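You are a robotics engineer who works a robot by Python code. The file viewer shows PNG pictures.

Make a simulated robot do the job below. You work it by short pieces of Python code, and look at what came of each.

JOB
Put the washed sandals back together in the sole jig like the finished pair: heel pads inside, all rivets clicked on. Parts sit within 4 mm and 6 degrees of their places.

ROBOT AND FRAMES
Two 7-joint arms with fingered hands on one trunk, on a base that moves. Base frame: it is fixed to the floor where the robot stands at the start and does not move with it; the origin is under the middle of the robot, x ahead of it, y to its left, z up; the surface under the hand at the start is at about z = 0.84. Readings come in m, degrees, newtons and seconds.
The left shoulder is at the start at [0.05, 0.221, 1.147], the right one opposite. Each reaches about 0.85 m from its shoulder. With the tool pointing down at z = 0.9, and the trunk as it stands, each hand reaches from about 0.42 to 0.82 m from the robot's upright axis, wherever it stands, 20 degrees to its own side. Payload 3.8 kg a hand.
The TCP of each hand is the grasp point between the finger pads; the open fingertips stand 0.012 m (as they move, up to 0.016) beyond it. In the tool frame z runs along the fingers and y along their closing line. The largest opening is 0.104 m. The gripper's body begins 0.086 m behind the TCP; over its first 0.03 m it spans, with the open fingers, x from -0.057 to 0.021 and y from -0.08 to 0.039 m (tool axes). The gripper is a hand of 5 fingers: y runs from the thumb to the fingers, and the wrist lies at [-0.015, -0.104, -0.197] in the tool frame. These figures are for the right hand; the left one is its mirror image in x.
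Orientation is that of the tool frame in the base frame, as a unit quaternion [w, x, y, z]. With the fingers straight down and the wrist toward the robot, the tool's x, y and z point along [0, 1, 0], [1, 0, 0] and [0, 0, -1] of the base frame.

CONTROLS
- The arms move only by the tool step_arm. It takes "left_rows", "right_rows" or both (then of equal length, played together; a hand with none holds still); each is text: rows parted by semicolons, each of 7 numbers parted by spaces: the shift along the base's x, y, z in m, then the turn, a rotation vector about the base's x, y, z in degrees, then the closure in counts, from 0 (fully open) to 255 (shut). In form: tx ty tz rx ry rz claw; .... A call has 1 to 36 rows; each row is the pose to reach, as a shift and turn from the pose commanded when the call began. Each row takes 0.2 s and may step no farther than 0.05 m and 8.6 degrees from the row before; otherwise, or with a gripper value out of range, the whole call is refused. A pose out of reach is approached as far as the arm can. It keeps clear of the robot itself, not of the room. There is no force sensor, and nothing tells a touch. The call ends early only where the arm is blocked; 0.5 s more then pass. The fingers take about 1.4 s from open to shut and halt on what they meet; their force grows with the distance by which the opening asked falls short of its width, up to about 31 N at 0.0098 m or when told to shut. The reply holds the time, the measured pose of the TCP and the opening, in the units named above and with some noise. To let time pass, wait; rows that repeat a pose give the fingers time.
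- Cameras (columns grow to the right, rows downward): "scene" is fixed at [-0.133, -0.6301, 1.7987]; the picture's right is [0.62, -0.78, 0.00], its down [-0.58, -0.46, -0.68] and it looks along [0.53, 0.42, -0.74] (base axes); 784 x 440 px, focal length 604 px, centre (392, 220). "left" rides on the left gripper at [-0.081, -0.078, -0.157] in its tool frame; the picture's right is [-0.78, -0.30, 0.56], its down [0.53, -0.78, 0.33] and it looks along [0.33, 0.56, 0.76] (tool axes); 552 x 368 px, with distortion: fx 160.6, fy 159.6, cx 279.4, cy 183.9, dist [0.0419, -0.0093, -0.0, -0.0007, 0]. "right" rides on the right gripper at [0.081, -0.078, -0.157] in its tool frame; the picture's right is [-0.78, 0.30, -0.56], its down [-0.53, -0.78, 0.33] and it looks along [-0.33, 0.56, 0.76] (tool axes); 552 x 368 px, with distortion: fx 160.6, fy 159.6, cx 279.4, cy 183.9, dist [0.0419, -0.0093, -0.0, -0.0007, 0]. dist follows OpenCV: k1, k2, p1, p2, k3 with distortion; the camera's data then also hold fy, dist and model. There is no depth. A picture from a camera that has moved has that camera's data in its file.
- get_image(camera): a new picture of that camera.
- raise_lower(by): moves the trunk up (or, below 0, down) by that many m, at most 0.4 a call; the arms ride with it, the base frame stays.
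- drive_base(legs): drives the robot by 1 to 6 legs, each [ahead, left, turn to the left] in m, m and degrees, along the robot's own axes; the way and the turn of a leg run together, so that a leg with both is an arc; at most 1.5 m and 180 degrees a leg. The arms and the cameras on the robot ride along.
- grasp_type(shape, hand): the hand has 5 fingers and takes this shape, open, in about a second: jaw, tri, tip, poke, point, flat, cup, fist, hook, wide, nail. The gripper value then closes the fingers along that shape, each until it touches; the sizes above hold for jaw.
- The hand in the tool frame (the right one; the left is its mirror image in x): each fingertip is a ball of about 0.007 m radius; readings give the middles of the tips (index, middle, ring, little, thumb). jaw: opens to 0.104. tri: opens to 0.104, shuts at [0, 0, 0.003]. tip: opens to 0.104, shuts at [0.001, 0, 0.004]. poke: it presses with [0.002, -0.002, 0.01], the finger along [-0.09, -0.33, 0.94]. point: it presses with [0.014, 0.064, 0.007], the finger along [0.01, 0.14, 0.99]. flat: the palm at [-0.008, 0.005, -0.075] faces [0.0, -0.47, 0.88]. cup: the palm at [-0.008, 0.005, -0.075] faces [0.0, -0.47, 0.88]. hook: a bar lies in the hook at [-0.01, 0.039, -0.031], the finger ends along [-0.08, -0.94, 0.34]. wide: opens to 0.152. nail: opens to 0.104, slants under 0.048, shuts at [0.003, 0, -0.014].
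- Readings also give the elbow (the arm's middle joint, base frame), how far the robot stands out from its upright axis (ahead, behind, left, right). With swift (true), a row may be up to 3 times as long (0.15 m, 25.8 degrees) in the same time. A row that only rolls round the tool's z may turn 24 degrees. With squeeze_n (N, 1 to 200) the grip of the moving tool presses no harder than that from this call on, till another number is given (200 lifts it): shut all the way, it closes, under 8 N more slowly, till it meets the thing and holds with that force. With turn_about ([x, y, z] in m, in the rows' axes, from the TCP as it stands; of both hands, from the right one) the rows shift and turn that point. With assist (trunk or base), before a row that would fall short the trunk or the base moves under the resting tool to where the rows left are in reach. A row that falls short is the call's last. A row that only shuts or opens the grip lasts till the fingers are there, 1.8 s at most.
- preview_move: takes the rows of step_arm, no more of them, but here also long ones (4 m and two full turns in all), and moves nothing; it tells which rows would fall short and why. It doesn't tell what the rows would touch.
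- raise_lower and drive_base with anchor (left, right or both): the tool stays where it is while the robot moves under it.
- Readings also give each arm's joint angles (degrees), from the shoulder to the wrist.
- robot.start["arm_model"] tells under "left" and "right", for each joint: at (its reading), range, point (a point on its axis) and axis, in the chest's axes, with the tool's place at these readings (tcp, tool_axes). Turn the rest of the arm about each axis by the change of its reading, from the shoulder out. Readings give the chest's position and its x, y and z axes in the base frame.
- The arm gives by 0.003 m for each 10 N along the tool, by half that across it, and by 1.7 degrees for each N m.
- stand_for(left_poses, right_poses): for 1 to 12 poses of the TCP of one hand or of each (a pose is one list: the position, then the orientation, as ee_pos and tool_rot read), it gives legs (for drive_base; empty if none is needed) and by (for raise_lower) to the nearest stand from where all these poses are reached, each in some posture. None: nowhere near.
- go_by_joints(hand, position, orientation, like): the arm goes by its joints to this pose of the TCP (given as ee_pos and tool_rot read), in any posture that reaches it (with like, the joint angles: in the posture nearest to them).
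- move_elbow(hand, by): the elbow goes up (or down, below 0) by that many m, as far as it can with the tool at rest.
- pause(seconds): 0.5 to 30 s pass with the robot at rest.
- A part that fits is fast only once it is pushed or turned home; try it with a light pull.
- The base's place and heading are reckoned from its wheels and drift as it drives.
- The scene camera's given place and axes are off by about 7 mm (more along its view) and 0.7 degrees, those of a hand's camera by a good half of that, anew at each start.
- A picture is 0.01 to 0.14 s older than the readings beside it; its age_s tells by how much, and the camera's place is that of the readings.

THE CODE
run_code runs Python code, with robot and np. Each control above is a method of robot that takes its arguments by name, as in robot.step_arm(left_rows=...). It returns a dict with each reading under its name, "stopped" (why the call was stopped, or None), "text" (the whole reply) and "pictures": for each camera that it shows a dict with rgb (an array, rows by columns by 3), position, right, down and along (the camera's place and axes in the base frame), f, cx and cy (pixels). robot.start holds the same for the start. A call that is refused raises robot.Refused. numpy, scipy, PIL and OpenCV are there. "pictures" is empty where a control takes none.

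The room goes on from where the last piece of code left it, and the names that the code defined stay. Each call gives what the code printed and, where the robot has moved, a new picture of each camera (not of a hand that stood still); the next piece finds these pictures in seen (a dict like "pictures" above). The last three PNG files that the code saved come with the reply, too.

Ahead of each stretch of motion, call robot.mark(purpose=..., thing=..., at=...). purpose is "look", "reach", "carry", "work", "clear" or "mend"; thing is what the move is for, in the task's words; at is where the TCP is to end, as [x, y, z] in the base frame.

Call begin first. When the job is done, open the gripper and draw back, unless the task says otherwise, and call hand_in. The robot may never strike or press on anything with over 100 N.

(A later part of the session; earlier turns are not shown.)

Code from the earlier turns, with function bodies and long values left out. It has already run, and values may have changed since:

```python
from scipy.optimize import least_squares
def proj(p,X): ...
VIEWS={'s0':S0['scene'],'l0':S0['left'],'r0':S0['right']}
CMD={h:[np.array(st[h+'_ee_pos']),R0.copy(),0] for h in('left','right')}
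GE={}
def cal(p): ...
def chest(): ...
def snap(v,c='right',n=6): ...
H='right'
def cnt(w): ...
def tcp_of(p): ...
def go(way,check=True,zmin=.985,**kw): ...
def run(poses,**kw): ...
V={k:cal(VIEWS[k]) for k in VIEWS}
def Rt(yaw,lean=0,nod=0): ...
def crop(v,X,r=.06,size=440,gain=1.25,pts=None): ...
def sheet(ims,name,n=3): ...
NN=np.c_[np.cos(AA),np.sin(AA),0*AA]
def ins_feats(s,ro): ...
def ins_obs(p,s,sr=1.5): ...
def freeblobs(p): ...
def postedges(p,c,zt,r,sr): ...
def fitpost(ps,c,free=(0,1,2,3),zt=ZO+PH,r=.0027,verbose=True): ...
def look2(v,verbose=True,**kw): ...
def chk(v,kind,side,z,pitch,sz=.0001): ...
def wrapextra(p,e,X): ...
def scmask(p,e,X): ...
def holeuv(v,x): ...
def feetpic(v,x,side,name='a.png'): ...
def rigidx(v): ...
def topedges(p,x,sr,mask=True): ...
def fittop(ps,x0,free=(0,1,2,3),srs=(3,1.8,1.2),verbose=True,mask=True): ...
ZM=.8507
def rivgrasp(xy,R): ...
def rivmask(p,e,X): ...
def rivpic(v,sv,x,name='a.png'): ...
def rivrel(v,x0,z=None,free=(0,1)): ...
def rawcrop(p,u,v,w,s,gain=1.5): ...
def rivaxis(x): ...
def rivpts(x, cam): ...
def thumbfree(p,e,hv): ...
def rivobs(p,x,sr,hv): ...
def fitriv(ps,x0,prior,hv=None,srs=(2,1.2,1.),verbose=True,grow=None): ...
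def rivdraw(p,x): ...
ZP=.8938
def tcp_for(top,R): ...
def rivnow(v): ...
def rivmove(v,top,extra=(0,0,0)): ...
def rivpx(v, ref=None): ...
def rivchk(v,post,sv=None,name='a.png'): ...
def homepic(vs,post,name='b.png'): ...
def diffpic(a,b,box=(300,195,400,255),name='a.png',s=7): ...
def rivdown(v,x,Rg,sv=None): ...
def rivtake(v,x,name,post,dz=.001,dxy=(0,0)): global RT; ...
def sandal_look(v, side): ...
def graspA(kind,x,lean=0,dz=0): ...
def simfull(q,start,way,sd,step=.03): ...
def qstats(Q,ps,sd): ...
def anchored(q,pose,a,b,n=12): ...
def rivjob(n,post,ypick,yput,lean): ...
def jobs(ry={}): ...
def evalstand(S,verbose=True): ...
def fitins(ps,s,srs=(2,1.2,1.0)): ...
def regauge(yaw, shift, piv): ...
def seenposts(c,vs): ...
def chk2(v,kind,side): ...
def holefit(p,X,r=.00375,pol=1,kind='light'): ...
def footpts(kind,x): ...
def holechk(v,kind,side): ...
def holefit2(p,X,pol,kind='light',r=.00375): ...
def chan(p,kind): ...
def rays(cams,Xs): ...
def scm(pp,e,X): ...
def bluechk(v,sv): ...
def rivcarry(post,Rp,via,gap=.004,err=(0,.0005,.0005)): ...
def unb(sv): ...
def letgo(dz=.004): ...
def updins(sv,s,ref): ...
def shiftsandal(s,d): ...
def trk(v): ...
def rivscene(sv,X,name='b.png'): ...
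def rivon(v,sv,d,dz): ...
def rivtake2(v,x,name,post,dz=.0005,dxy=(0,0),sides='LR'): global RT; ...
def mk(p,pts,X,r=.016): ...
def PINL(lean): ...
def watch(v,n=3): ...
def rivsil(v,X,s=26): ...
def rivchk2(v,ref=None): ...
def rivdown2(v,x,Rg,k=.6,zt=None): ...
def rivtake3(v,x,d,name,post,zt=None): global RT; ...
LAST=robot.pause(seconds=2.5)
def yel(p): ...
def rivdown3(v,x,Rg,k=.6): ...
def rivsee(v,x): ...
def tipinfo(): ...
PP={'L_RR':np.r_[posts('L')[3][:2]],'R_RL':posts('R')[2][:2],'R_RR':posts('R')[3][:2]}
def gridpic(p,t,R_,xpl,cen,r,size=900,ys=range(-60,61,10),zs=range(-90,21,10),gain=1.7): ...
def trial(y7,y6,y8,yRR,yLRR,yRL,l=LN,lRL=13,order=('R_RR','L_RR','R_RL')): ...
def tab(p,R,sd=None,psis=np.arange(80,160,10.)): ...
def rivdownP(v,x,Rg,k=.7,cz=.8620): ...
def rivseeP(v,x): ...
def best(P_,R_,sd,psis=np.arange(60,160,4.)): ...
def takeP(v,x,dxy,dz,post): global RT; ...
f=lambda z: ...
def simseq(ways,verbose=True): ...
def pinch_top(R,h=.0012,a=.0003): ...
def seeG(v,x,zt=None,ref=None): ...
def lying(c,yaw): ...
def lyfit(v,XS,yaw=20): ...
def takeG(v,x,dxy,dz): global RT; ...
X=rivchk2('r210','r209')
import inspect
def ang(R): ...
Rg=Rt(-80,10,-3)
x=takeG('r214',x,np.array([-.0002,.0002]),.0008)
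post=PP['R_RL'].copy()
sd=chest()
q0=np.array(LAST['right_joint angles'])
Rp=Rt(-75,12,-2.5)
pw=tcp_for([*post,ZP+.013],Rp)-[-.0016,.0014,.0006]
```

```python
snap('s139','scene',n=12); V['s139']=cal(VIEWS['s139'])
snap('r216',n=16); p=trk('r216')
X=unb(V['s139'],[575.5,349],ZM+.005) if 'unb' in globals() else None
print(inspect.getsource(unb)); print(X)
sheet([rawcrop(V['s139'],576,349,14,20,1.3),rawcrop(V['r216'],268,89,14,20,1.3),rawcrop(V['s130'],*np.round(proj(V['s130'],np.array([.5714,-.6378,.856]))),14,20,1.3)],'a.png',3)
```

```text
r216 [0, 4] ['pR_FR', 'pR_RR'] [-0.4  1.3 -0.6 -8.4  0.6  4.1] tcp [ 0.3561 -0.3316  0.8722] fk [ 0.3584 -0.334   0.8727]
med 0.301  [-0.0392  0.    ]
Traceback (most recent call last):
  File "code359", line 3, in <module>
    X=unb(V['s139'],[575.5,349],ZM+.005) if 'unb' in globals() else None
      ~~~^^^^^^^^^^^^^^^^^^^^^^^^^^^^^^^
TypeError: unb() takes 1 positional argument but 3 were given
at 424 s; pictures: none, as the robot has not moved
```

```python
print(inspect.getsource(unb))
import types
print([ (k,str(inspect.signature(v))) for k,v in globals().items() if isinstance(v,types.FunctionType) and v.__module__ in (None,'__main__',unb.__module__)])
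sheet([rawcrop(V['s139'],576,349,14,20,1.3),rawcrop(V['r216'],268,89,14,20,1.3),rawcrop(V['s130'],*np.round(proj(V['s130'],np.array([.5714,-.6378,.856]))),14,20,1.3)],'a.png',3)
```

```text
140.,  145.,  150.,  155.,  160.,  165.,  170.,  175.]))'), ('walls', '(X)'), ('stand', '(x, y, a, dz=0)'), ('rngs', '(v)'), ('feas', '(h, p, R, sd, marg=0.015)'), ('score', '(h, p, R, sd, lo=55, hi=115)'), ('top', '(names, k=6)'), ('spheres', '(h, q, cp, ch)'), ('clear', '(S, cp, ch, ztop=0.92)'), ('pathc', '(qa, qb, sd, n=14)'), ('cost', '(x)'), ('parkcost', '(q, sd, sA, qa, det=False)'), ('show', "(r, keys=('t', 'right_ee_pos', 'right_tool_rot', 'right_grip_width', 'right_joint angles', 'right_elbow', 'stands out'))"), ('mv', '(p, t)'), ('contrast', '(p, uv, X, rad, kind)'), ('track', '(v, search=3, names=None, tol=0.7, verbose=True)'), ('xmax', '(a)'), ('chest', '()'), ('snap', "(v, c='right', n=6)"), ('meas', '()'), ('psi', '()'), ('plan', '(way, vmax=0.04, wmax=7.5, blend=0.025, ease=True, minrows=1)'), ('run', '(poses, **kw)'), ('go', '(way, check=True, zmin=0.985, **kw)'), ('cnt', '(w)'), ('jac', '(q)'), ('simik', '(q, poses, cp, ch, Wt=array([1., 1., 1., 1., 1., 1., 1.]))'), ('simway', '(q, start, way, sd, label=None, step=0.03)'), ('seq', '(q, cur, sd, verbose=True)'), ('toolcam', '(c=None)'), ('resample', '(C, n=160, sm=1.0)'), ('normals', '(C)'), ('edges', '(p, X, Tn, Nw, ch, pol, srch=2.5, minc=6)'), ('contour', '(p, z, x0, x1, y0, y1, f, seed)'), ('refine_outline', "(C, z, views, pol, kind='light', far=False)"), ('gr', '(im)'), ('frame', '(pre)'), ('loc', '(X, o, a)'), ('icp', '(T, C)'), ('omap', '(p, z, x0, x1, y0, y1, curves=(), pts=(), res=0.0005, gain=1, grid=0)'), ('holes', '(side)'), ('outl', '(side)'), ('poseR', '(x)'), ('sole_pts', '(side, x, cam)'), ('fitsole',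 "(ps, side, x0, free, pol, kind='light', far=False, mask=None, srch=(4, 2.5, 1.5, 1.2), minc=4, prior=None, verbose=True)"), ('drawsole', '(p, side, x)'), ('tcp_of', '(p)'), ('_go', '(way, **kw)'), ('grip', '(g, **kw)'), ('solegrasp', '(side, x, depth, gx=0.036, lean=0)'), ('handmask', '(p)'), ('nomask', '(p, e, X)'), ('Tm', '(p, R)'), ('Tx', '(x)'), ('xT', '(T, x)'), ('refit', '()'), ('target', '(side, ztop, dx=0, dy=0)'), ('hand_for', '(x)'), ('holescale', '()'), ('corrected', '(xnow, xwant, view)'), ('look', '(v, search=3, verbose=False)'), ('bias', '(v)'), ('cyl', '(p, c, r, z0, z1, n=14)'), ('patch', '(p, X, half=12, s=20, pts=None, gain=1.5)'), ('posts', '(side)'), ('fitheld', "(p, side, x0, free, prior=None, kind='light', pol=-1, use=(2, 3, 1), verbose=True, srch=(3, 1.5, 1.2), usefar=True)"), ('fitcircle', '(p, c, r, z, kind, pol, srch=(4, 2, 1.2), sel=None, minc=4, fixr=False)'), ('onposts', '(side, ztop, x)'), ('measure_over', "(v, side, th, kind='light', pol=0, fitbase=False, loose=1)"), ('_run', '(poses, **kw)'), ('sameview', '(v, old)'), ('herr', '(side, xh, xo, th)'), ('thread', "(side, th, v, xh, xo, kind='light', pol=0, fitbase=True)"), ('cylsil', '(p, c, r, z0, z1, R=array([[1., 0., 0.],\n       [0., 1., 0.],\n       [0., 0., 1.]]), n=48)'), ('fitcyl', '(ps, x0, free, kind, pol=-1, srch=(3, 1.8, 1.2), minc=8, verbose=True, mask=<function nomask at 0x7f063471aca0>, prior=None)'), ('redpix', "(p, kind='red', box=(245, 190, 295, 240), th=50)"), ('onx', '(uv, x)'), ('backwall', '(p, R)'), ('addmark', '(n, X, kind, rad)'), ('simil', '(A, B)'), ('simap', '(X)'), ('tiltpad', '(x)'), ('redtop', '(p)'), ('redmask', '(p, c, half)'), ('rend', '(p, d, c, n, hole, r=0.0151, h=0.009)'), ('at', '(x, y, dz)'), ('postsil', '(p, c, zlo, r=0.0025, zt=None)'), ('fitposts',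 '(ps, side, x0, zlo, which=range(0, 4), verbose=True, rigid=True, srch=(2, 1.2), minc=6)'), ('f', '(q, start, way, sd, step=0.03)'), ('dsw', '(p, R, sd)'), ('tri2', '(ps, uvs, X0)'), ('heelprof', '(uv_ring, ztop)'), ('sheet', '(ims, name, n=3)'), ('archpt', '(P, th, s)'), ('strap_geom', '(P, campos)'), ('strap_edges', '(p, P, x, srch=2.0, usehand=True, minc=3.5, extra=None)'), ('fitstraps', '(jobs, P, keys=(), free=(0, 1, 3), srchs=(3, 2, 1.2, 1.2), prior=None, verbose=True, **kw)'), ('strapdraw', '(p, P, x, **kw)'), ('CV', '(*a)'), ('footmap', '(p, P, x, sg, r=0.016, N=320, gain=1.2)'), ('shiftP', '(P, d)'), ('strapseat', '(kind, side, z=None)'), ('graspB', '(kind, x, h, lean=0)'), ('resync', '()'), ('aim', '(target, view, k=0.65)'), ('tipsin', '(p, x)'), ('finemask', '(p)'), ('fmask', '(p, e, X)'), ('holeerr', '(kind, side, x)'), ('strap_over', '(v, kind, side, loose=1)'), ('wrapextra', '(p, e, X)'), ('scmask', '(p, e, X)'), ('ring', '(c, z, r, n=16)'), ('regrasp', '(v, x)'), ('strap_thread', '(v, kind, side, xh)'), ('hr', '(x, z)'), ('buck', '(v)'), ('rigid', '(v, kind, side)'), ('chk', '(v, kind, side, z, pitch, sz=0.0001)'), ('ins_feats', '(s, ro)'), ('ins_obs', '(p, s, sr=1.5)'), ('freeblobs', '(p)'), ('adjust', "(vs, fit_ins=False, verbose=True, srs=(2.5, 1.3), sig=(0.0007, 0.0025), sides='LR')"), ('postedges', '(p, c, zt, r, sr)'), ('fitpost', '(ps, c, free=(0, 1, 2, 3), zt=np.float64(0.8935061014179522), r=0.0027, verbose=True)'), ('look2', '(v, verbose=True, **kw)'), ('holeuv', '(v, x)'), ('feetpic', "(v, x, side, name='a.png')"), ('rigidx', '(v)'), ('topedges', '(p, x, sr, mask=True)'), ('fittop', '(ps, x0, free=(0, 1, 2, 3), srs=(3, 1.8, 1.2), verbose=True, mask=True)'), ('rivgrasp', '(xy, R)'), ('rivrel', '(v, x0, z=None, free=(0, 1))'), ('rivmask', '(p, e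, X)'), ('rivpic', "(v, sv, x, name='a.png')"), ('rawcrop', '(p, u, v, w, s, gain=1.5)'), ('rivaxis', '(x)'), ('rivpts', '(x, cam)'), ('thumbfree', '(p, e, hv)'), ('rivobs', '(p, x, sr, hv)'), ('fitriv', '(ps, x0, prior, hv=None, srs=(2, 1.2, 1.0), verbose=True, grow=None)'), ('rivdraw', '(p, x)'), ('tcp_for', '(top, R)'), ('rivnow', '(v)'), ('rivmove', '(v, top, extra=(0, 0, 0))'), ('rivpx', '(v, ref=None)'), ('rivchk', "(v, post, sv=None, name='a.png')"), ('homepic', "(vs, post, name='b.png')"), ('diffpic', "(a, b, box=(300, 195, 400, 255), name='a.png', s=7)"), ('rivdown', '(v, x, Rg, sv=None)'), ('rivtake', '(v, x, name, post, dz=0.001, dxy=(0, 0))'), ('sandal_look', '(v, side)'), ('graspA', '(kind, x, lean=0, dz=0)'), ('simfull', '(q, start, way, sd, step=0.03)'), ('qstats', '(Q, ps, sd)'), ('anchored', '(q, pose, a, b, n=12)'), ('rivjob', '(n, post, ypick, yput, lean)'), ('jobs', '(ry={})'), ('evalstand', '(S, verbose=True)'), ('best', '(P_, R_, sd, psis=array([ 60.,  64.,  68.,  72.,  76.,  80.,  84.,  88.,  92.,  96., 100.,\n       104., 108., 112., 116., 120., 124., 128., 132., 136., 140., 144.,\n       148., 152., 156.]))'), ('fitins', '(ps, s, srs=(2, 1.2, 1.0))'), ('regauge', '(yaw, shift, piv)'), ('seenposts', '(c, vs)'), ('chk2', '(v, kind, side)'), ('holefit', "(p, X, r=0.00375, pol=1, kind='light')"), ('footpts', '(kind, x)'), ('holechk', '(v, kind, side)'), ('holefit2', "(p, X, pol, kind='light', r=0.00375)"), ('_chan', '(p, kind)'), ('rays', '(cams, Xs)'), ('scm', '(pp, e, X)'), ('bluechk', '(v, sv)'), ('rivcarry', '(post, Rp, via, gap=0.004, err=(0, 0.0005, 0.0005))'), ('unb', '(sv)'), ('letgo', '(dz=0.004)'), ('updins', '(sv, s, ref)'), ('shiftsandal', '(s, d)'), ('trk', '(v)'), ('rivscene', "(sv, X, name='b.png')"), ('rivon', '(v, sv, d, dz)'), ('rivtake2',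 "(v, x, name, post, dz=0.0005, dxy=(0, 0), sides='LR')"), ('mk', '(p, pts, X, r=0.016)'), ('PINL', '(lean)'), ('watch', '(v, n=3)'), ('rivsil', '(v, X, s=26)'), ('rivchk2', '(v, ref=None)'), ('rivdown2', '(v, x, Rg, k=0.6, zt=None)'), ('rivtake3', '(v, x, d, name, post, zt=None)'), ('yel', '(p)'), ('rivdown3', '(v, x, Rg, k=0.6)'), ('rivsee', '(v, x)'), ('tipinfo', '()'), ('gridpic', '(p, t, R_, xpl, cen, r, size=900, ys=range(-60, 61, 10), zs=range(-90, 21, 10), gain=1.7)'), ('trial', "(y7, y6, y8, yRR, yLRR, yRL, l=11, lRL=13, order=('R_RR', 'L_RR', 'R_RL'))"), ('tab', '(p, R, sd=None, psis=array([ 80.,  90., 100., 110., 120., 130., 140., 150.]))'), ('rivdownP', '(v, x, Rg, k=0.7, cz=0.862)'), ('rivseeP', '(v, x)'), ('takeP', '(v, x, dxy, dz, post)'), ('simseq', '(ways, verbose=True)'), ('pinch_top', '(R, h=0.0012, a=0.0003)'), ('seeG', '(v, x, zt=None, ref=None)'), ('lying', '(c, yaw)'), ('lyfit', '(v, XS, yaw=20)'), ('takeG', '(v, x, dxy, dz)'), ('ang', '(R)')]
at 424 s; pictures: a.png
```

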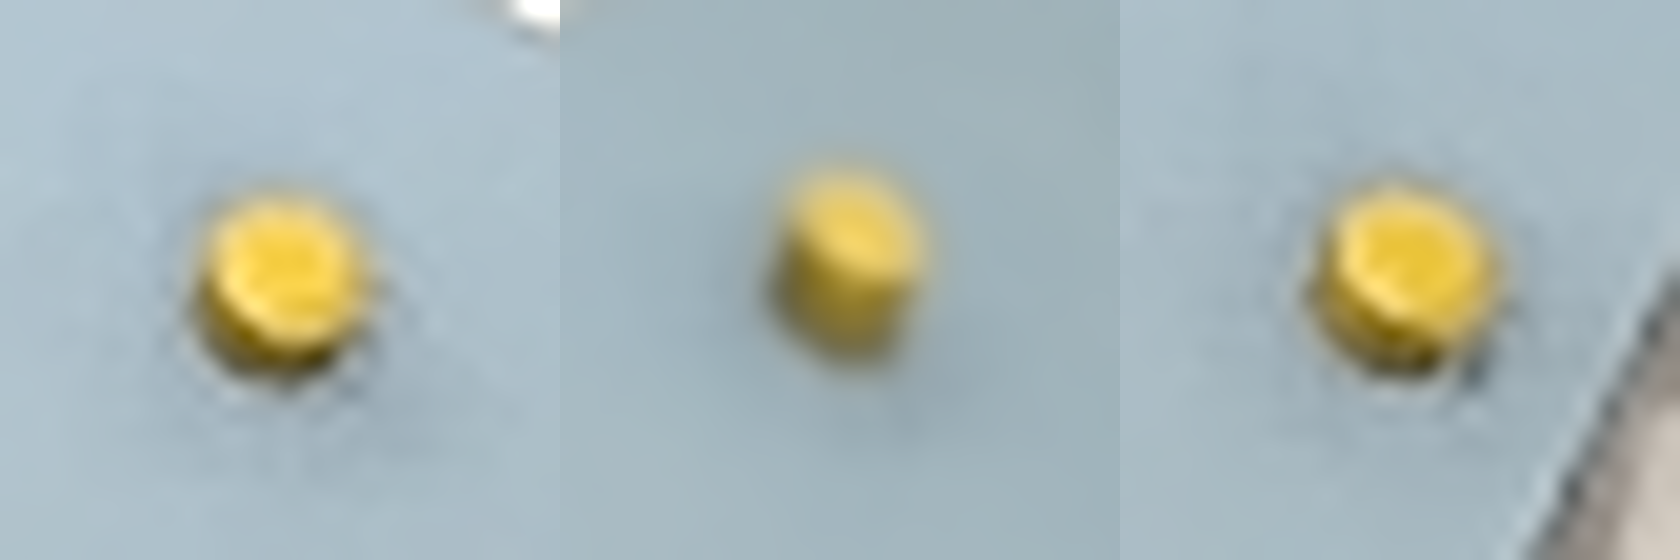

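```python
ks=[k for k in VIEWS if k.startswith('r') and k[1:].rstrip('uabcdefw_').isdigit() and int(''.join(c for c in k if c.isdigit()))>=85]
rows=[]
for k in ks:
    p=VIEWS[k]
    if k not in V or 'tips' not in p: continue
    T=p['tips']*1e3; g=np.linalg.norm(T[0]-T[4])-14
    if g<16:
        with np.errstate(all='ignore'): px=rivpx(k)
        print(k,'xyz',p['tcp'].round(3).tolist(),'ang',ang(p['rot']).round(0).tolist(),'gap',round(g,1),T[[0,4]].round(1).tolist(),px.tolist())
```

```text
-0.158, 0.896] ang [102.0, 10.0, -0.0] gap 8.5 [[1.0, 9.9, 3.2], [1.0, -12.6, 1.9]] [273.18, 213.17, 104.46]
r126 xyz [0.465, -0.157, 0.9] ang [102.0, 10.0, -0.0] gap 11.0 [[1.1, 11.5, 2.9], [0.1, -13.5, 3.4]] [271.92, 214.4, 113.13]
r127 xyz [0.465, -0.158, 0.904] ang [102.0, 10.0, -0.0] gap 12.1 [[0.5, 12.1, 4.0], [1.1, -14.0, 3.0]] [271.35, 214.08, 117.32]
r129 xyz [0.63, -0.106, 0.864] ang [48.0, -25.0, -0.0] gap 11.4 [[0.8, 13.6, 3.3], [0.5, -11.8, 2.8]] [270.62, 213.15, 67.41]
r129u xyz [0.631, -0.108, 0.877] ang [48.0, -25.0, 0.0] gap 12.0 [[1.2, 12.8, 4.5], [-0.2, -13.1, 3.1]] [269.88, 213.26, 68.46]
r130 xyz [0.369, -0.042, 0.914] ang [86.0, -25.0, -0.0] gap -4.8 [[0.4, 5.0, 3.9], [0.1, -4.2, 3.1]] [268.61, 204.3, 1.31]
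r134 xyz [0.419, -0.003, 0.873] ang [13.0, -16.0, -0.0] gap 11.0 [[0.7, 11.8, 3.7], [-0.9, -13.1, 2.5]] [268.36, 213.84, 111.03]
r135a xyz [0.419, -0.003, 0.878] ang [13.0, -16.0, -0.0] gap 11.3 [[1.5, 12.4, 3.8], [1.0, -12.9, 2.9]] [268.96, 213.76, 86.86]
r135b xyz [0.419, -0.003, 0.878] ang [13.0, -16.0, -0.0] gap 11.3 [[1.5, 12.4, 3.8], [1.0, -12.9, 2.9]] [268.95, 213.81, 86.34]
r135c xyz [0.419, -0.003, 0.878] ang [13.0, -16.0, -0.0] gap 11.3 [[1.5, 12.4, 3.8], [1.0, -12.9, 2.9]] [269.01, 213.75, 86.14]
r136 xyz [0.371, -0.042, 0.911] ang [84.0, -16.0, -0.0] gap 11.3 [[1.5, 12.4, 3.8], [1.0, -12.9, 2.9]] [270.42, 214.18, 75.54]
r137 xyz [0.376, -0.043, 0.908] ang [84.0, -16.0, -0.0] gap 11.3 [[1.5, 12.4, 3.8], [1.0, -12.9, 2.9]] [270.7, 214.09, 76.14]
r138 xyz [0.373, -0.044, 0.904] ang [84.0, -16.0, -0.0] gap 10.2 [[1.5, 12.4, 3.8], [0.1, -11.8, 3.2]] [271.06, 213.87, 73.77]
r139 xyz [0.372, -0.042, 0.9] ang [84.0, -16.0, -0.0] gap -1.1 [[2.3, 4.8, 1.8], [-0.2, -7.8, 1.1]] [278.69, 214.64, 2.03]
r141 xyz [0.375, -0.042, 0.9] ang [84.0, -16.0, 0.0] gap 11.1 [[1.3, 11.7, 3.5], [0.7, -13.4, 3.2]] [272.51, 213.44, 92.26]
r142 xyz [0.376, -0.043, 0.903] ang [84.0, -16.0, 0.0] gap 8.9 [[1.3, 11.7, 3.5], [0.0, -11.2, 3.3]] [271.98, 213.25, 88.68]
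r143 xyz [0.374, -0.042, 0.908] ang [84.0, -16.0, 0.0] gap 8.9 [[1.3, 11.7, 3.5], [0.0, -11.2, 3.3]] [272.56, 213.17, 91.5]
r144 xyz [0.376, -0.042, 0.902] ang [84.0, -16.0, 0.0] gap 8.9 [[1.3, 11.7, 3.5], [0.0, -11.2, 3.3]] [272.61, 213.16, 94.45]
r145 xyz [0.374, -0.042, 0.898] ang [84.0, -16.0, 0.0] gap 7.2 [[1.2, 10.4, 4.8], [-0.1, -10.5, 1.8]] [273.35, 212.71, 77.29]
r146 xyz [0.374, -0.042, 0.898] ang [84.0, -16.0, 0.0] gap 7.2 [[1.2, 10.4, 4.8], [-0.1, -10.5, 1.8]] [273.35, 212.77, 78.5]
r147 xyz [0.375, -0.044, 0.902] ang [84.0, -16.0, 0.0] gap 7.5 [[1.2, 10.4, 4.8], [0.4, -11.0, 3.0]] [272.46, 213.25, 72.62]
r149c xyz [0.529, -0.357, 0.863] ang [72.0, -20.0, -0.0] gap 9.6 [[1.3, 10.9, 2.4], [0.3, -12.6, 0.3]] [270.49, 213.53, 74.48]
r149 xyz [0.529, -0.358, 0.863] ang [72.0, -20.0, 0.0] gap 10.1 [[1.3, 10.9, 2.4], [-0.2, -13.1, 2.0]] [270.45, 214.06, 78.51]
r149u xyz [0.529, -0.358, 0.872] ang [72.0, -20.0, -0.0] gap 12.8 [[1.4, 13.6, 3.2], [-0.2, -13.1, 2.0]] [269.73, 213.65, 70.49]
r150 xyz [0.53, -0.358, 0.872] ang [72.0, -20.0, -0.0] gap 11.2 [[0.8, 12.6, 4.5], [-0.3, -12.5, 3.0]] [269.6, 213.73, 71.12]
r151 xyz [0.53, -0.358, 0.872] ang [72.0, -20.0, -0.0] gap 11.2 [[0.8, 12.6, 4.5], [-0.3, -12.5, 3.0]] [269.5, 213.86, 72.45]
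r152 xyz [0.373, -0.102, 0.912] ang [103.0, -20.0, 0.0] gap -2.3 [[3.0, 4.3, 3.9], [-0.2, -6.8, 2.3]] [nan, nan, 0.0]
r155 xyz [0.444, -0.317, 0.864] ang [82.0, -20.0, -0.0] gap 13.4 [[1.3, 12.9, 3.2], [0.8, -14.5, 2.7]] [270.29, 214.1, 71.71]
r156 xyz [0.444, -0.317, 0.864] ang [82.0, -20.0, -0.0] gap 13.4 [[1.3, 12.9, 3.2], [0.8, -14.5, 2.7]] [270.3, 214.08, 71.28]
r157 xyz [0.443, -0.315, 0.867] ang [82.0, -20.0, -0.0] gap 14.6 [[1.3, 12.9, 3.2], [-0.3, -15.6, 2.2]] [269.55, 214.77, 63.48]
r162 xyz [0.443, -0.315, 0.866] ang [82.0, -20.0, -0.0] gap 10.2 [[1.1, 10.0, 3.8], [-0.4, -14.1, 2.4]] [268.7, 214.21, 71.12]
r163 xyz [0.446, -0.314, 0.87] ang [82.0, -20.0, -0.0] gap 6.6 [[0.8, 9.1, 3.9], [0.2, -11.4, 1.5]] [266.1, 213.72, 65.83]
r167 xyz [0.444, -0.315, 0.862] ang [-48.0, 10.0, 0.0] gap 11.0 [[2.5, 11.8, 1.9], [0.6, -13.1, 1.6]] [272.34, 213.62, 83.01]
r167u xyz [0.443, -0.316, 0.87] ang [-48.0, 10.0, -0.0] gap 11.0 [[2.5, 11.8, 1.9], [0.6, -13.1, 1.6]] [272.03, 213.9, 81.06]
r168 xyz [0.381, -0.228, 0.909] ang [-67.0, 10.0, 0.0] gap 11.5 [[0.8, 12.3, 3.6], [0.6, -13.1, 1.6]] [271.82, 214.09, 74.36]
r169 xyz [0.384, -0.231, 0.905] ang [-67.0, 10.0, -0.0] gap 10.1 [[1.6, 10.8, 3.0], [0.8, -13.3, 2.3]] [270.28, 213.7, 79.31]
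r170 xyz [0.382, -0.23, 0.903] ang [-67.0, 10.0, -0.0] gap 10.1 [[1.6, 10.8, 3.0], [0.8, -13.3, 2.3]] [270.31, 213.28, 89.48]
r171 xyz [0.384, -0.23, 0.901] ang [-67.0, 10.0, -0.0] gap 8.6 [[1.8, 9.5, 2.6], [0.1, -13.0, 3.2]] [270.42, 212.92, 92.46]
r172 xyz [0.384, -0.23, 0.897] ang [-67.0, 10.0, -0.0] gap 8.5 [[0.9, 9.5, 2.8], [0.1, -13.0, 3.2]] [270.95, 212.64, 108.25]
r173 xyz [0.384, -0.231, 0.904] ang [-67.0, 10.0, 0.0] gap 10.7 [[0.4, 10.9, 3.7], [-0.5, -13.8, 3.0]] [270.55, 214.04, 95.89]
r178 xyz [0.58, -0.375, 0.862] ang [-95.0, 10.0, 0.0] gap 11.9 [[1.3, 12.5, 2.4], [1.0, -13.4, 2.4]] [272.02, 213.52, 83.35]
r178u xyz [0.579, -0.374, 0.871] ang [-95.0, 10.0, 0.0] gap 13.1 [[1.3, 12.5, 2.4], [-0.1, -14.5, 4.3]] [271.41, 214.17, 87.09]
r179 xyz [0.374, -0.104, 0.912] ang [-71.0, 10.0, 0.0] gap -2.4 [[2.2, 2.9, 5.0], [-1.4, -8.0, 3.7]] [nan, nan, 0.0]
r183 xyz [0.392, -0.296, 0.864] ang [-10.0, 38.0, -1.0] gap 7.4 [[1.5, 7.3, 4.2], [2.1, -14.0, 2.8]] [275.46, 216.35, 55.94]
r190 xyz [0.394, -0.3, 0.864] ang [8.0, 4.0, -3.0] gap 11.2 [[2.0, 11.5, 4.1], [0.2, -13.6, 2.3]] [271.37, 213.39, 83.88]
r191 xyz [0.394, -0.301, 0.869] ang [8.0, 4.0, -3.0] gap 9.0 [[0.8, 11.9, 4.0], [0.1, -11.1, 3.0]] [271.66, 213.22, 80.93]
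r192 xyz [0.338, -0.521, 0.869] ang [20.0, -50.0, 0.0] gap 9.0 [[0.8, 11.9, 4.0], [0.1, -11.1, 3.0]] [271.4, 213.33, 70.04]
r193 xyz [0.331, -0.522, 0.866] ang [20.0, -70.0, 0.0] gap 9.0 [[0.8, 11.9, 4.0], [0.1, -11.1, 3.0]] [272.2, 213.15, 56.65]
r198 xyz [0.331, -0.528, 0.864] ang [20.0, 2.0, -2.0] gap 9.4 [[0.6, 9.7, 3.8], [0.1, -13.7, 3.1]] [270.71, 214.67, 82.22]
r199 xyz [0.331, -0.528, 0.871] ang [20.0, 2.0, -2.0] gap 9.4 [[0.6, 9.7, 3.8], [0.1, -13.7, 3.1]] [270.76, 214.59, 74.28]
r200 xyz [0.33, -0.522, 0.862] ang [20.0, -70.0, 0.0] gap 9.4 [[1.2, 10.2, 5.4], [-0.4, -13.0, 2.5]] [274.15, 216.05, 7.14]
r203 xyz [0.331, -0.529, 0.865] ang [-58.0, 7.0, -2.0] gap 10.9 [[0.9, 11.3, 3.3], [-1.0, -13.5, 2.4]] [271.03, 214.81, 84.45]
r203u xyz [0.331, -0.531, 0.869] ang [-58.0, 7.0, -2.0] gap 10.3 [[1.6, 9.6, 4.1], [-0.6, -14.6, 3.3]] [270.74, 215.27, 88.71]
r204 xyz [0.357, -0.336, 0.87] ang [-67.0, 7.0, -2.0] gap 11.5 [[1.0, 11.5, 4.5], [0.3, -14.0, 3.4]] [270.66, 214.71, 84.45]
r205 xyz [0.375, -0.104, 0.912] ang [-70.0, 7.0, -2.0] gap 11.5 [[1.3, 11.5, 4.2], [0.3, -14.0, 3.4]] [270.35, 214.64, 88.25]
r206 xyz [0.374, -0.105, 0.906] ang [-70.0, 8.0, -2.0] gap 11.5 [[1.3, 11.5, 4.2], [0.3, -14.0, 3.4]] [269.93, 214.14, 94.78]
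r207 xyz [0.375, -0.105, 0.903] ang [-70.0, 8.0, -2.0] gap 9.7 [[1.6, 9.7, 3.3], [0.3, -14.0, 3.4]] [269.23, 213.18, 106.34]
r208 xyz [0.375, -0.105, 0.901] ang [-70.0, 8.0, -2.0] gap 9.0 [[1.6, 9.7, 3.3], [-1.3, -13.1, 3.0]] [269.21, 212.61, 117.99]
r209 xyz [0.375, -0.106, 0.9] ang [-70.0, 8.0, -2.0] gap 9.1 [[1.3, 8.6, 4.1], [-1.1, -14.4, 4.0]] [269.15, 212.75, 118.36]
r210 xyz [0.377, -0.106, 0.906] ang [-70.0, 8.0, -2.0] gap 10.4 [[0.9, 10.1, 4.4], [0.5, -14.3, 3.2]] [269.33, 213.42, 99.7]
r214 xyz [0.57, -0.638, 0.865] ang [-80.0, 10.0, -3.0] gap 10.9 [[0.3, 10.6, 3.8], [-0.1, -14.3, 3.4]] [272.06, 215.64, 80.87]
r214u xyz [0.572, -0.639, 0.869] ang [-80.0, 10.0, -3.0] gap 11.7 [[1.6, 11.3, 3.8], [-0.1, -14.3, 3.4]] [271.88, 215.41, 77.21]
r215 xyz [0.358, -0.334, 0.873] ang [-75.0, 12.0, -2.0] gap -1.8 [[1.8, 4.5, 3.4], [-0.1, -7.5, 4.0]] [nan, nan, 0.0]
r216 xyz [0.358, -0.334, 0.873] ang [-75.0, 12.0, -2.0] gap -1.8 [[1.8, 4.5, 3.4], [-0.1, -7.5, 4.0]] [nan, nan, 0.0]
at 424 s; pictures: none, as the robot has not moved
```

```python
print(np.array(VIEWS['r213']['tips'])*1e3)
def intool(v,zt=.005):
    p=V[v]; t,Rr=tcp_of(p); X=t+Rr@np.array([.0008,-.001,zt])
    xx=fittop([p],np.r_[X,.007],free=(0,1),mask=rivmask,verbose=False)
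    c=(p['position']-t)@Rr; a=(xx[:3]-t)@Rr; a=c+(a-c)*(zt-c[2])/(a[2]-c[2])
    return a,proj(p,xx[:3]),xx
ims=[]
for k in ['r115u','r135a','r167','r167u','r168','r178u','r190','r191','r198','r199','r202','r203','r203u','r204','r205','r213','r214','r214u']:
    if k in V:
        a,u,xx=intool(k); T=V[k]['tips']*1e3
        print(k,ang(V[k]['rot']).round(0),(a*1e3).round(2),u.round(2),'tipx',T[[0,4],0].round(1),'ymid',T[[0,4],1].mean().round(1))
        ims.append(crop(V[k],xx[:3],r=.018,size=320,gain=1.4,pts=proj(V[k],xx[:3]+NN*.007)[::2]))
sheet(ims,'a.png',6)
```

```text
[[ -0.1  20.1   4.9]
 [ -8.2  -3.8 -48. ]
 [-24.8  -6.9 -56.2]
 [-37.1  -7.4 -62.1]
 [ -0.2 -19.4   3.1]]
r115u [68. 10. -0.] [-0.4  -0.25  5.  ] [272.79 215.47] tipx [ 0.6 -0.5] ymid -0.3
r135a [ 13. -16.  -0.] [ 4.33 -3.49  5.  ] [268.42 216.1 ] tipx [1.5 1. ] ymid -0.2
r167 [-48.  10.   0.] [-0.04  0.91  5.  ] [272.86 214.4 ] tipx [2.5 0.6] ymid -0.7
r167u [-48.  10.  -0.] [0.37 0.08 5.  ] [272.33 214.89] tipx [2.5 0.6] ymid -0.7
r168 [-67.  10.   0.] [ 1.17 -0.58  5.  ] [271.57 215.08] tipx [0.8 0.6] ymid -0.4
r178u [-95.  10.   0.] [ 1.1 -0.3  5. ] [271.7  214.89] tipx [ 1.3 -0.1] ymid -1.0
r190 [ 8.  4. -3.] [0.74 1.55 5.  ] [272.49 213.57] tipx [2.  0.2] ymid -1.0
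r191 [ 8.  4. -3.] [0.76 1.66 5.  ] [272.51 213.48] tipx [0.8 0.1] ymid 0.4
r198 [20.  2. -2.] [ 1.85 -1.21  5.  ] [270.9 215.3] tipx [0.6 0.1] ymid -2.0
r199 [20.  2. -2.] [ 2.   -1.45  5.  ] [270.72 215.43] tipx [0.6 0.1] ymid -2.0
r202 [-58.   7.  -2.] [0.78 0.39 5.  ] [272.13 214.48] tipx [0.6 0.1] ymid 0.2
r203 [-58.   7.  -2.] [ 0.94 -1.35  5.  ] [271.51 215.79] tipx [ 0.9 -1. ] ymid -1.1
r203u [-58.   7.  -2.] [ 0.95 -1.76  5.  ] [271.39 216.12] tipx [ 1.6 -0.6] ymid -2.5
r204 [-67.   7.  -2.] [ 1.07 -1.28  5.  ] [271.44 215.69] tipx [1.  0.3] ymid -1.2
r205 [-70.   7.  -2.] [ 3.22 -0.56  5.  ] [270.11 214.21] tipx [1.3 0.3] ymid -1.2
r213 [-80.  10.  -3.] [ 0.01 -0.52  5.  ] [272.42 215.52] tipx [-0.1 -0.2] ymid 0.3
r214 [-80.  10.  -3.] [-0.2 -1.9  5. ] [272.17 216.71] tipx [ 0.3 -0.1] ymid -1.9
r214u [-80.  10.  -3.] [-0.15 -1.42  5.  ] [272.27 216.31] tipx [ 1.6 -0.1] ymid -1.5
at 424 s; pictures: a.png
```

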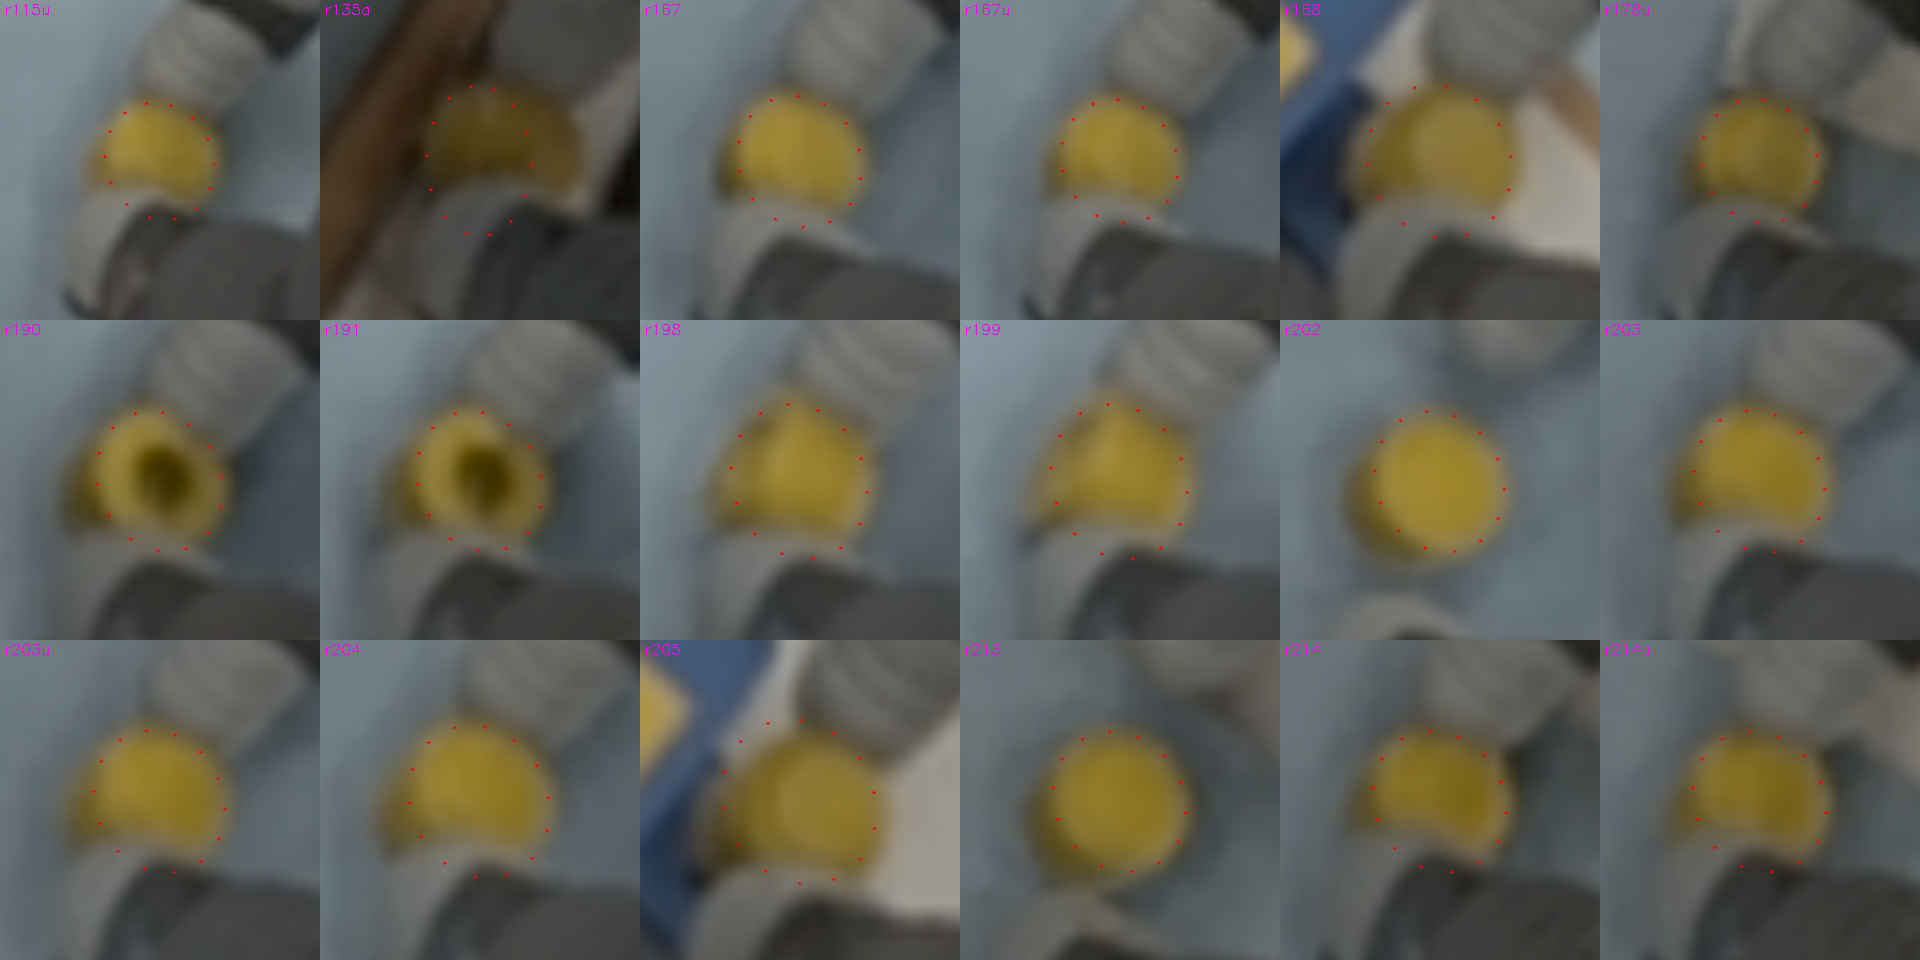

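```python
def hit(p,uv,z):
    s=least_squares(lambda a:proj(p,np.r_[a,z])-np.array(uv),[.5,-.5]); return np.r_[s.x,z]
X0=hit(V['s139'],[576,348.3],ZM+.009); xs=fittop([V['s139']],np.r_[X0,.007],free=(0,1))
xo=fittop([V['s130']],np.r_[.5722,-.6377,ZM+.009,.007],free=(0,1))
print('scene bias at old place',((np.array([.5722,-.6377])-xo[:2])*1e3).round(1))
print('hand',hit(V['r216'],[268.6,87],ZM+.009).round(4))
Rg=Rt(-75,9,-2)
x=xs.copy(); x[:2]+=.6*(np.array([.5722,-.6377])-xo[:2]); x[2]=ZM+.0089
tg=x[:3]-Rg@np.array([.001,0,.005])+[0,0,.016]
way=[([.40,-.395,.885],Rp),(tg,Rg),(tg-[0,0,.018],Rg)]
Q,ps=simfull(np.array(LAST['right_joint angles']),CMD[H],way,chest()); print(tg.round(4),qstats(Q,ps,chest()))
```

```text
top [ 0.5083 -0.5476  0.8597  0.007 ] [28] med 0.1
top [ 0.5714 -0.637   0.8597  0.007 ] [28] med 0.17
scene bias at old place [ 0.8 -0.7]
hand [ 0.5029 -0.5417  0.8597]
[ 0.507  -0.5483  0.8804] {'m': np.float64(11.321609303779766), 'j': np.int64(6), 'ez': np.float64(1.1232610886332453), 'ew': np.float64(0.16860947820463668), 'ww': np.float64(0.26105488328511106), 'dmax': np.float64(0.4948455981092279), 'dmin': np.float64(0.321851678112136), 'q': array([ 118.,   84., -123.,   86.,   52.,  -76.,  110.])}
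at 424 s; pictures: none, as the robot has not moved
```

```python
robot.mark(purpose='mend',thing='rivet',at=np.round(tg-[0,0,.018],3).tolist())
r=go([([.385,-.375,.884],Rp,cnt(.024)),(tg+[0,0,.004],Rg,cnt(.024)),(tg,Rg,cnt(.024))],vmax=.04,squeeze_n=4); tipinfo()
x,d=seeG('r217',x)
```

```text
t 426.5 stop None pos [ 0.5063 -0.5508  0.8811] err [-0.7 -2.5  0.7] rot [ 0.36 -0.18  0.2 ] w 0.0246 psi 97.9 elbow [0.1252, -0.545, 1.128] q [112.6, 85.7, -113.6, 86.5, 51.3, -78.5, 107.0]
w 24.6 gap 24.7 [[0.3, 19.3, 4.0], [0.0, -19.4, 2.5]]
r217 [0, 0] [] [0. 0. 0. 0. 0. 0.] tcp [ 0.5062 -0.5507  0.88  ] fk [ 0.5063 -0.5508  0.8811]
med 0.0  [-0.0392  0.    ]
top [ 0.5083 -0.5476  0.8596  0.007 ] [19] med 0.08
rivet top in tool [-0.5 -3.  20.5] px [265.17 219.96] tips [[0.3, 19.3, 4.0], [0.0, -19.4, 2.5]] tcp z 0.88
rivet - pinch point [  0.7   2.7 -16. ] across 1.4 along -2.9 tcp over mat 29.3
at 427 s; pictures: scene, right, a.png
```

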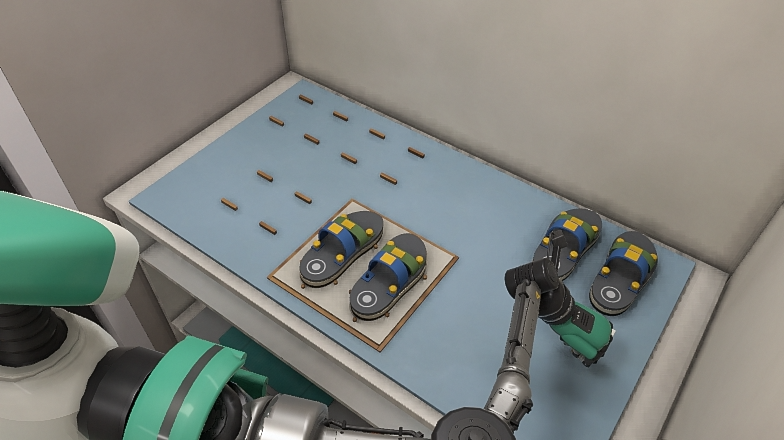

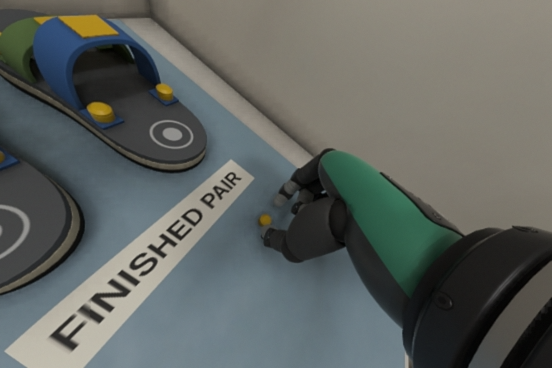

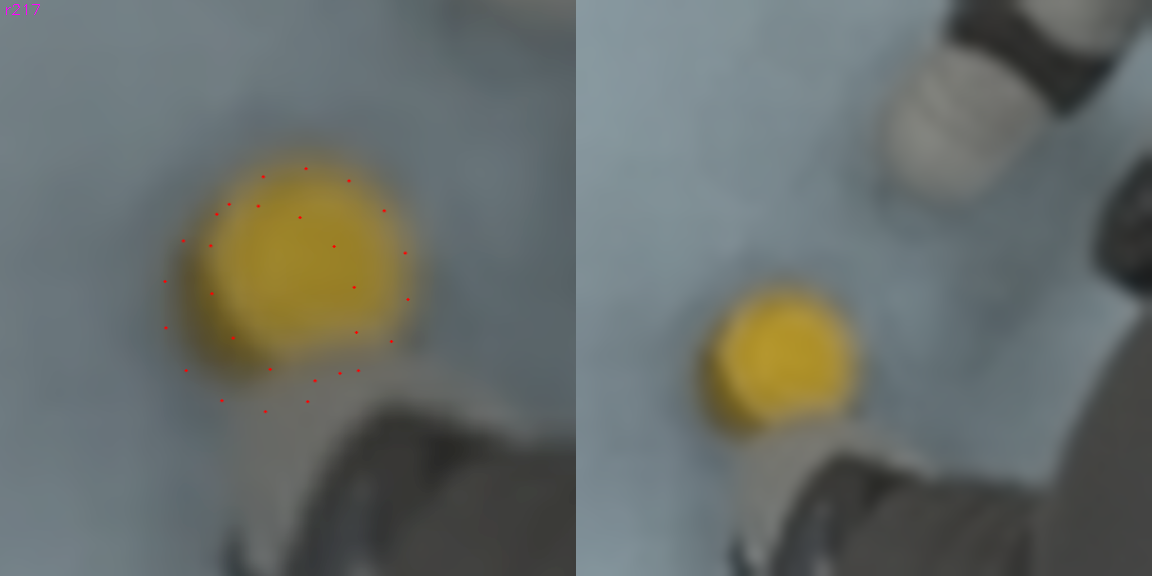

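```python
pa,Ra,ga=CMD[H]; tg=np.array([pa[0]+.0003,pa[1]+.0016,.8632])
r=run([(tg+[0,0,.009],Rg,ga),(tg+[0,0,.003],Rg,ga),(tg,Rg,ga)]); tipinfo()
x,d=seeG('r218',x,ref='r202'); print(intool('r218')[0]*1e3)
```

```text
t 427.4 stop None pos [ 0.5054 -0.5468  0.8641] err [-1.9 -0.1  0.9] rot [ 0.24 -0.19  0.2 ] w 0.0247 psi 99.8 elbow [0.1244, -0.5461, 1.1247] q [110.7, 85.0, -114.3, 86.4, 51.0, -76.9, 109.3]
w 24.7 gap 24.3 [[0.3, 19.3, 4.0], [0.4, -19.0, 3.0]]
r218 [0, 0] [] [0. 0. 0. 0. 0. 0.] tcp [ 0.5061 -0.5472  0.8648] fk [ 0.5054 -0.5468  0.8641]
med 0.0  [-0.0392  0.    ]
top [ 0.5087 -0.5484  0.8596  0.007 ] [28] med 0.19
rivet top in tool [1.3 1.6 5.5] px [271.85 213.37] tips [[0.3, 19.3, 4.0], [0.4, -19.0, 3.0]] tcp z 0.8648
rivet - pinch point [ 1.2 -1.4 -0.9] across 0.8 along 1.7 tcp over mat 14.1
[1.55615552 1.3096721  5.        ]
at 427 s; pictures: scene, right, a.png
```

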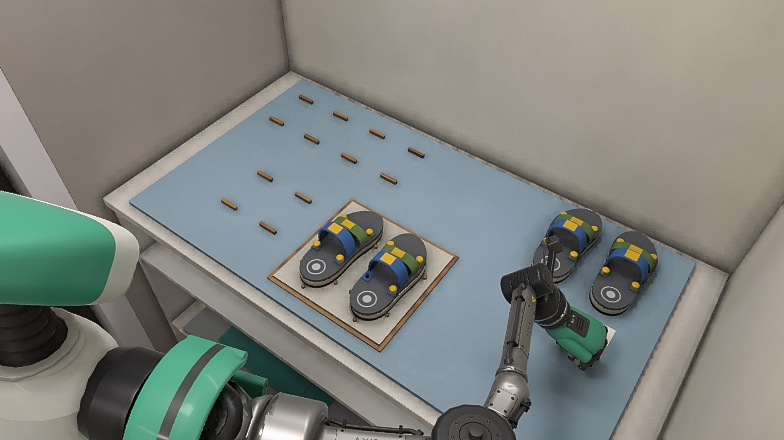

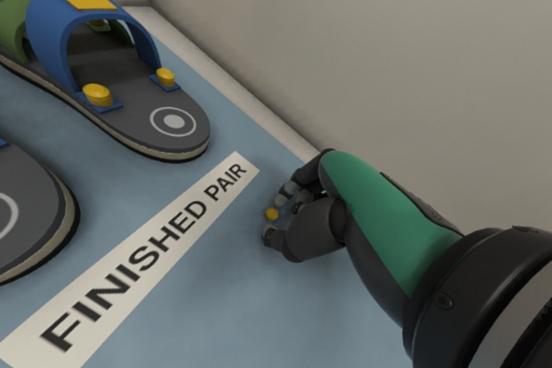

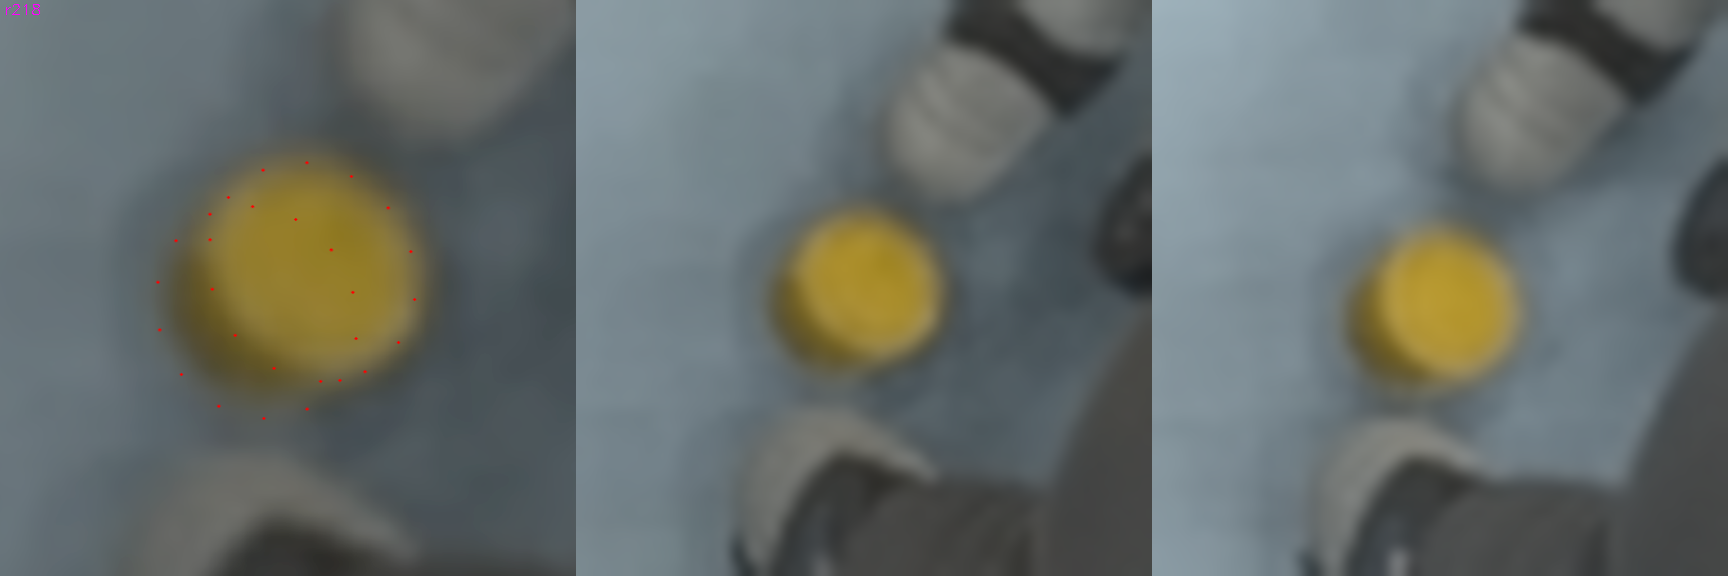

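```python
pa,Ra,ga=CMD[H]; tg=pa+[.0006,-.0008,-.0019]
r=run([(tg,Rg,ga)]); tipinfo()
x,d=seeG('r219',x,ref='r202'); print(intool('r219')[0]*1e3)
```

```text
t 428.1 stop None pos [ 0.5058 -0.5472  0.8645] err [-2.1  0.3  3.2] rot [ 0.61 -0.37  0.22] w 0.023 psi 99.9 elbow [0.126, -0.5449, 1.1272] q [110.5, 84.9, -114.2, 86.0, 51.3, -76.6, 109.1]
w 23.0 gap 25.2 [[0.3, 19.3, 4.0], [-0.2, -19.9, 3.5]]
r219 [0, 0] [] [0. 0. 0. 0. 0. 0.] tcp [ 0.5061 -0.5472  0.8645] fk [ 0.5058 -0.5472  0.8645]
med 0.0  [-0.0392  0.    ]
top [ 0.509  -0.5482  0.8596  0.007 ] [28] med 0.2
rivet top in tool [1.7 1.6 5.3] px [271.71 213.18] tips [[0.3, 19.3, 4.0], [-0.2, -19.9, 3.5]] tcp z 0.8645
rivet - pinch point [ 1.5 -1.3 -0.5] across 1.1 along 1.6 tcp over mat 13.8
[1.80840801 1.48120835 5.        ]
at 428 s; pictures: scene, a.png
```

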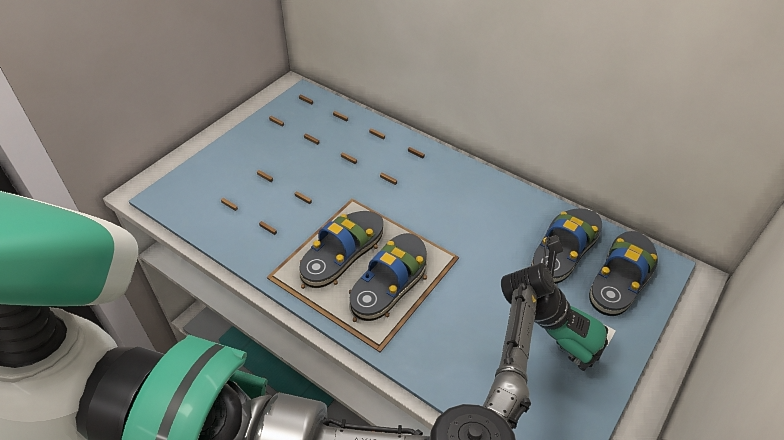

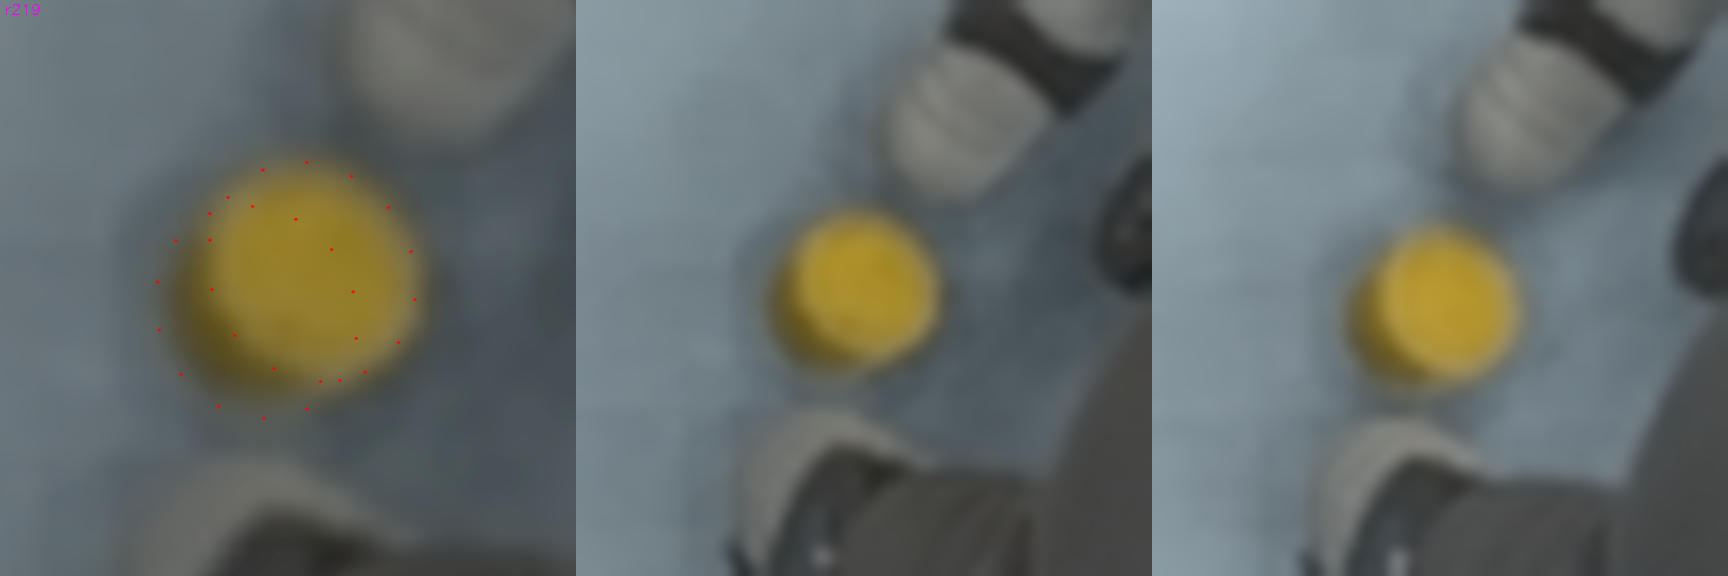

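```python
pa,Ra,ga=CMD[H]; tg=pa+[.0008,-.0002,.0005]
r=run([(tg+[0,0,.0025],Rg,ga),(tg+[0,0,.0025],Rg,ga),(tg,Rg,ga)]); tipinfo()
x,d=seeG('r220',x,ref='r202'); print(intool('r220')[0]*1e3)
```

```text
t 428.9 stop None pos [ 0.5064 -0.5469  0.8645] err [-2.3  0.8  2.7] rot [ 0.5  -0.39  0.21] w 0.0235 psi 99.9 elbow [0.126, -0.5449, 1.1272] q [110.4, 84.9, -114.1, 86.0, 51.2, -76.7, 109.0]
w 23.5 gap 25.2 [[0.3, 19.3, 4.0], [-0.2, -19.9, 3.5]]
r220 [0, 0] [] [0. 0. 0. 0. 0. 0.] tcp [ 0.5065 -0.5477  0.8644] fk [ 0.5064 -0.5469  0.8645]
med 0.0  [-0.0392  0.    ]
top [ 0.5085 -0.5477  0.8596  0.007 ] [28] med 0.17
rivet top in tool [1.1 0.4 5. ] px [271.85 214.35] tips [[0.3, 19.3, 4.0], [-0.2, -19.9, 3.5]] tcp z 0.8644
rivet - pinch point [ 0.6 -0.3 -0.4] across 0.5 along 0.4 tcp over mat 13.7
[1.15178412 0.34301452 5.        ]
at 429 s; pictures: scene, a.png
```

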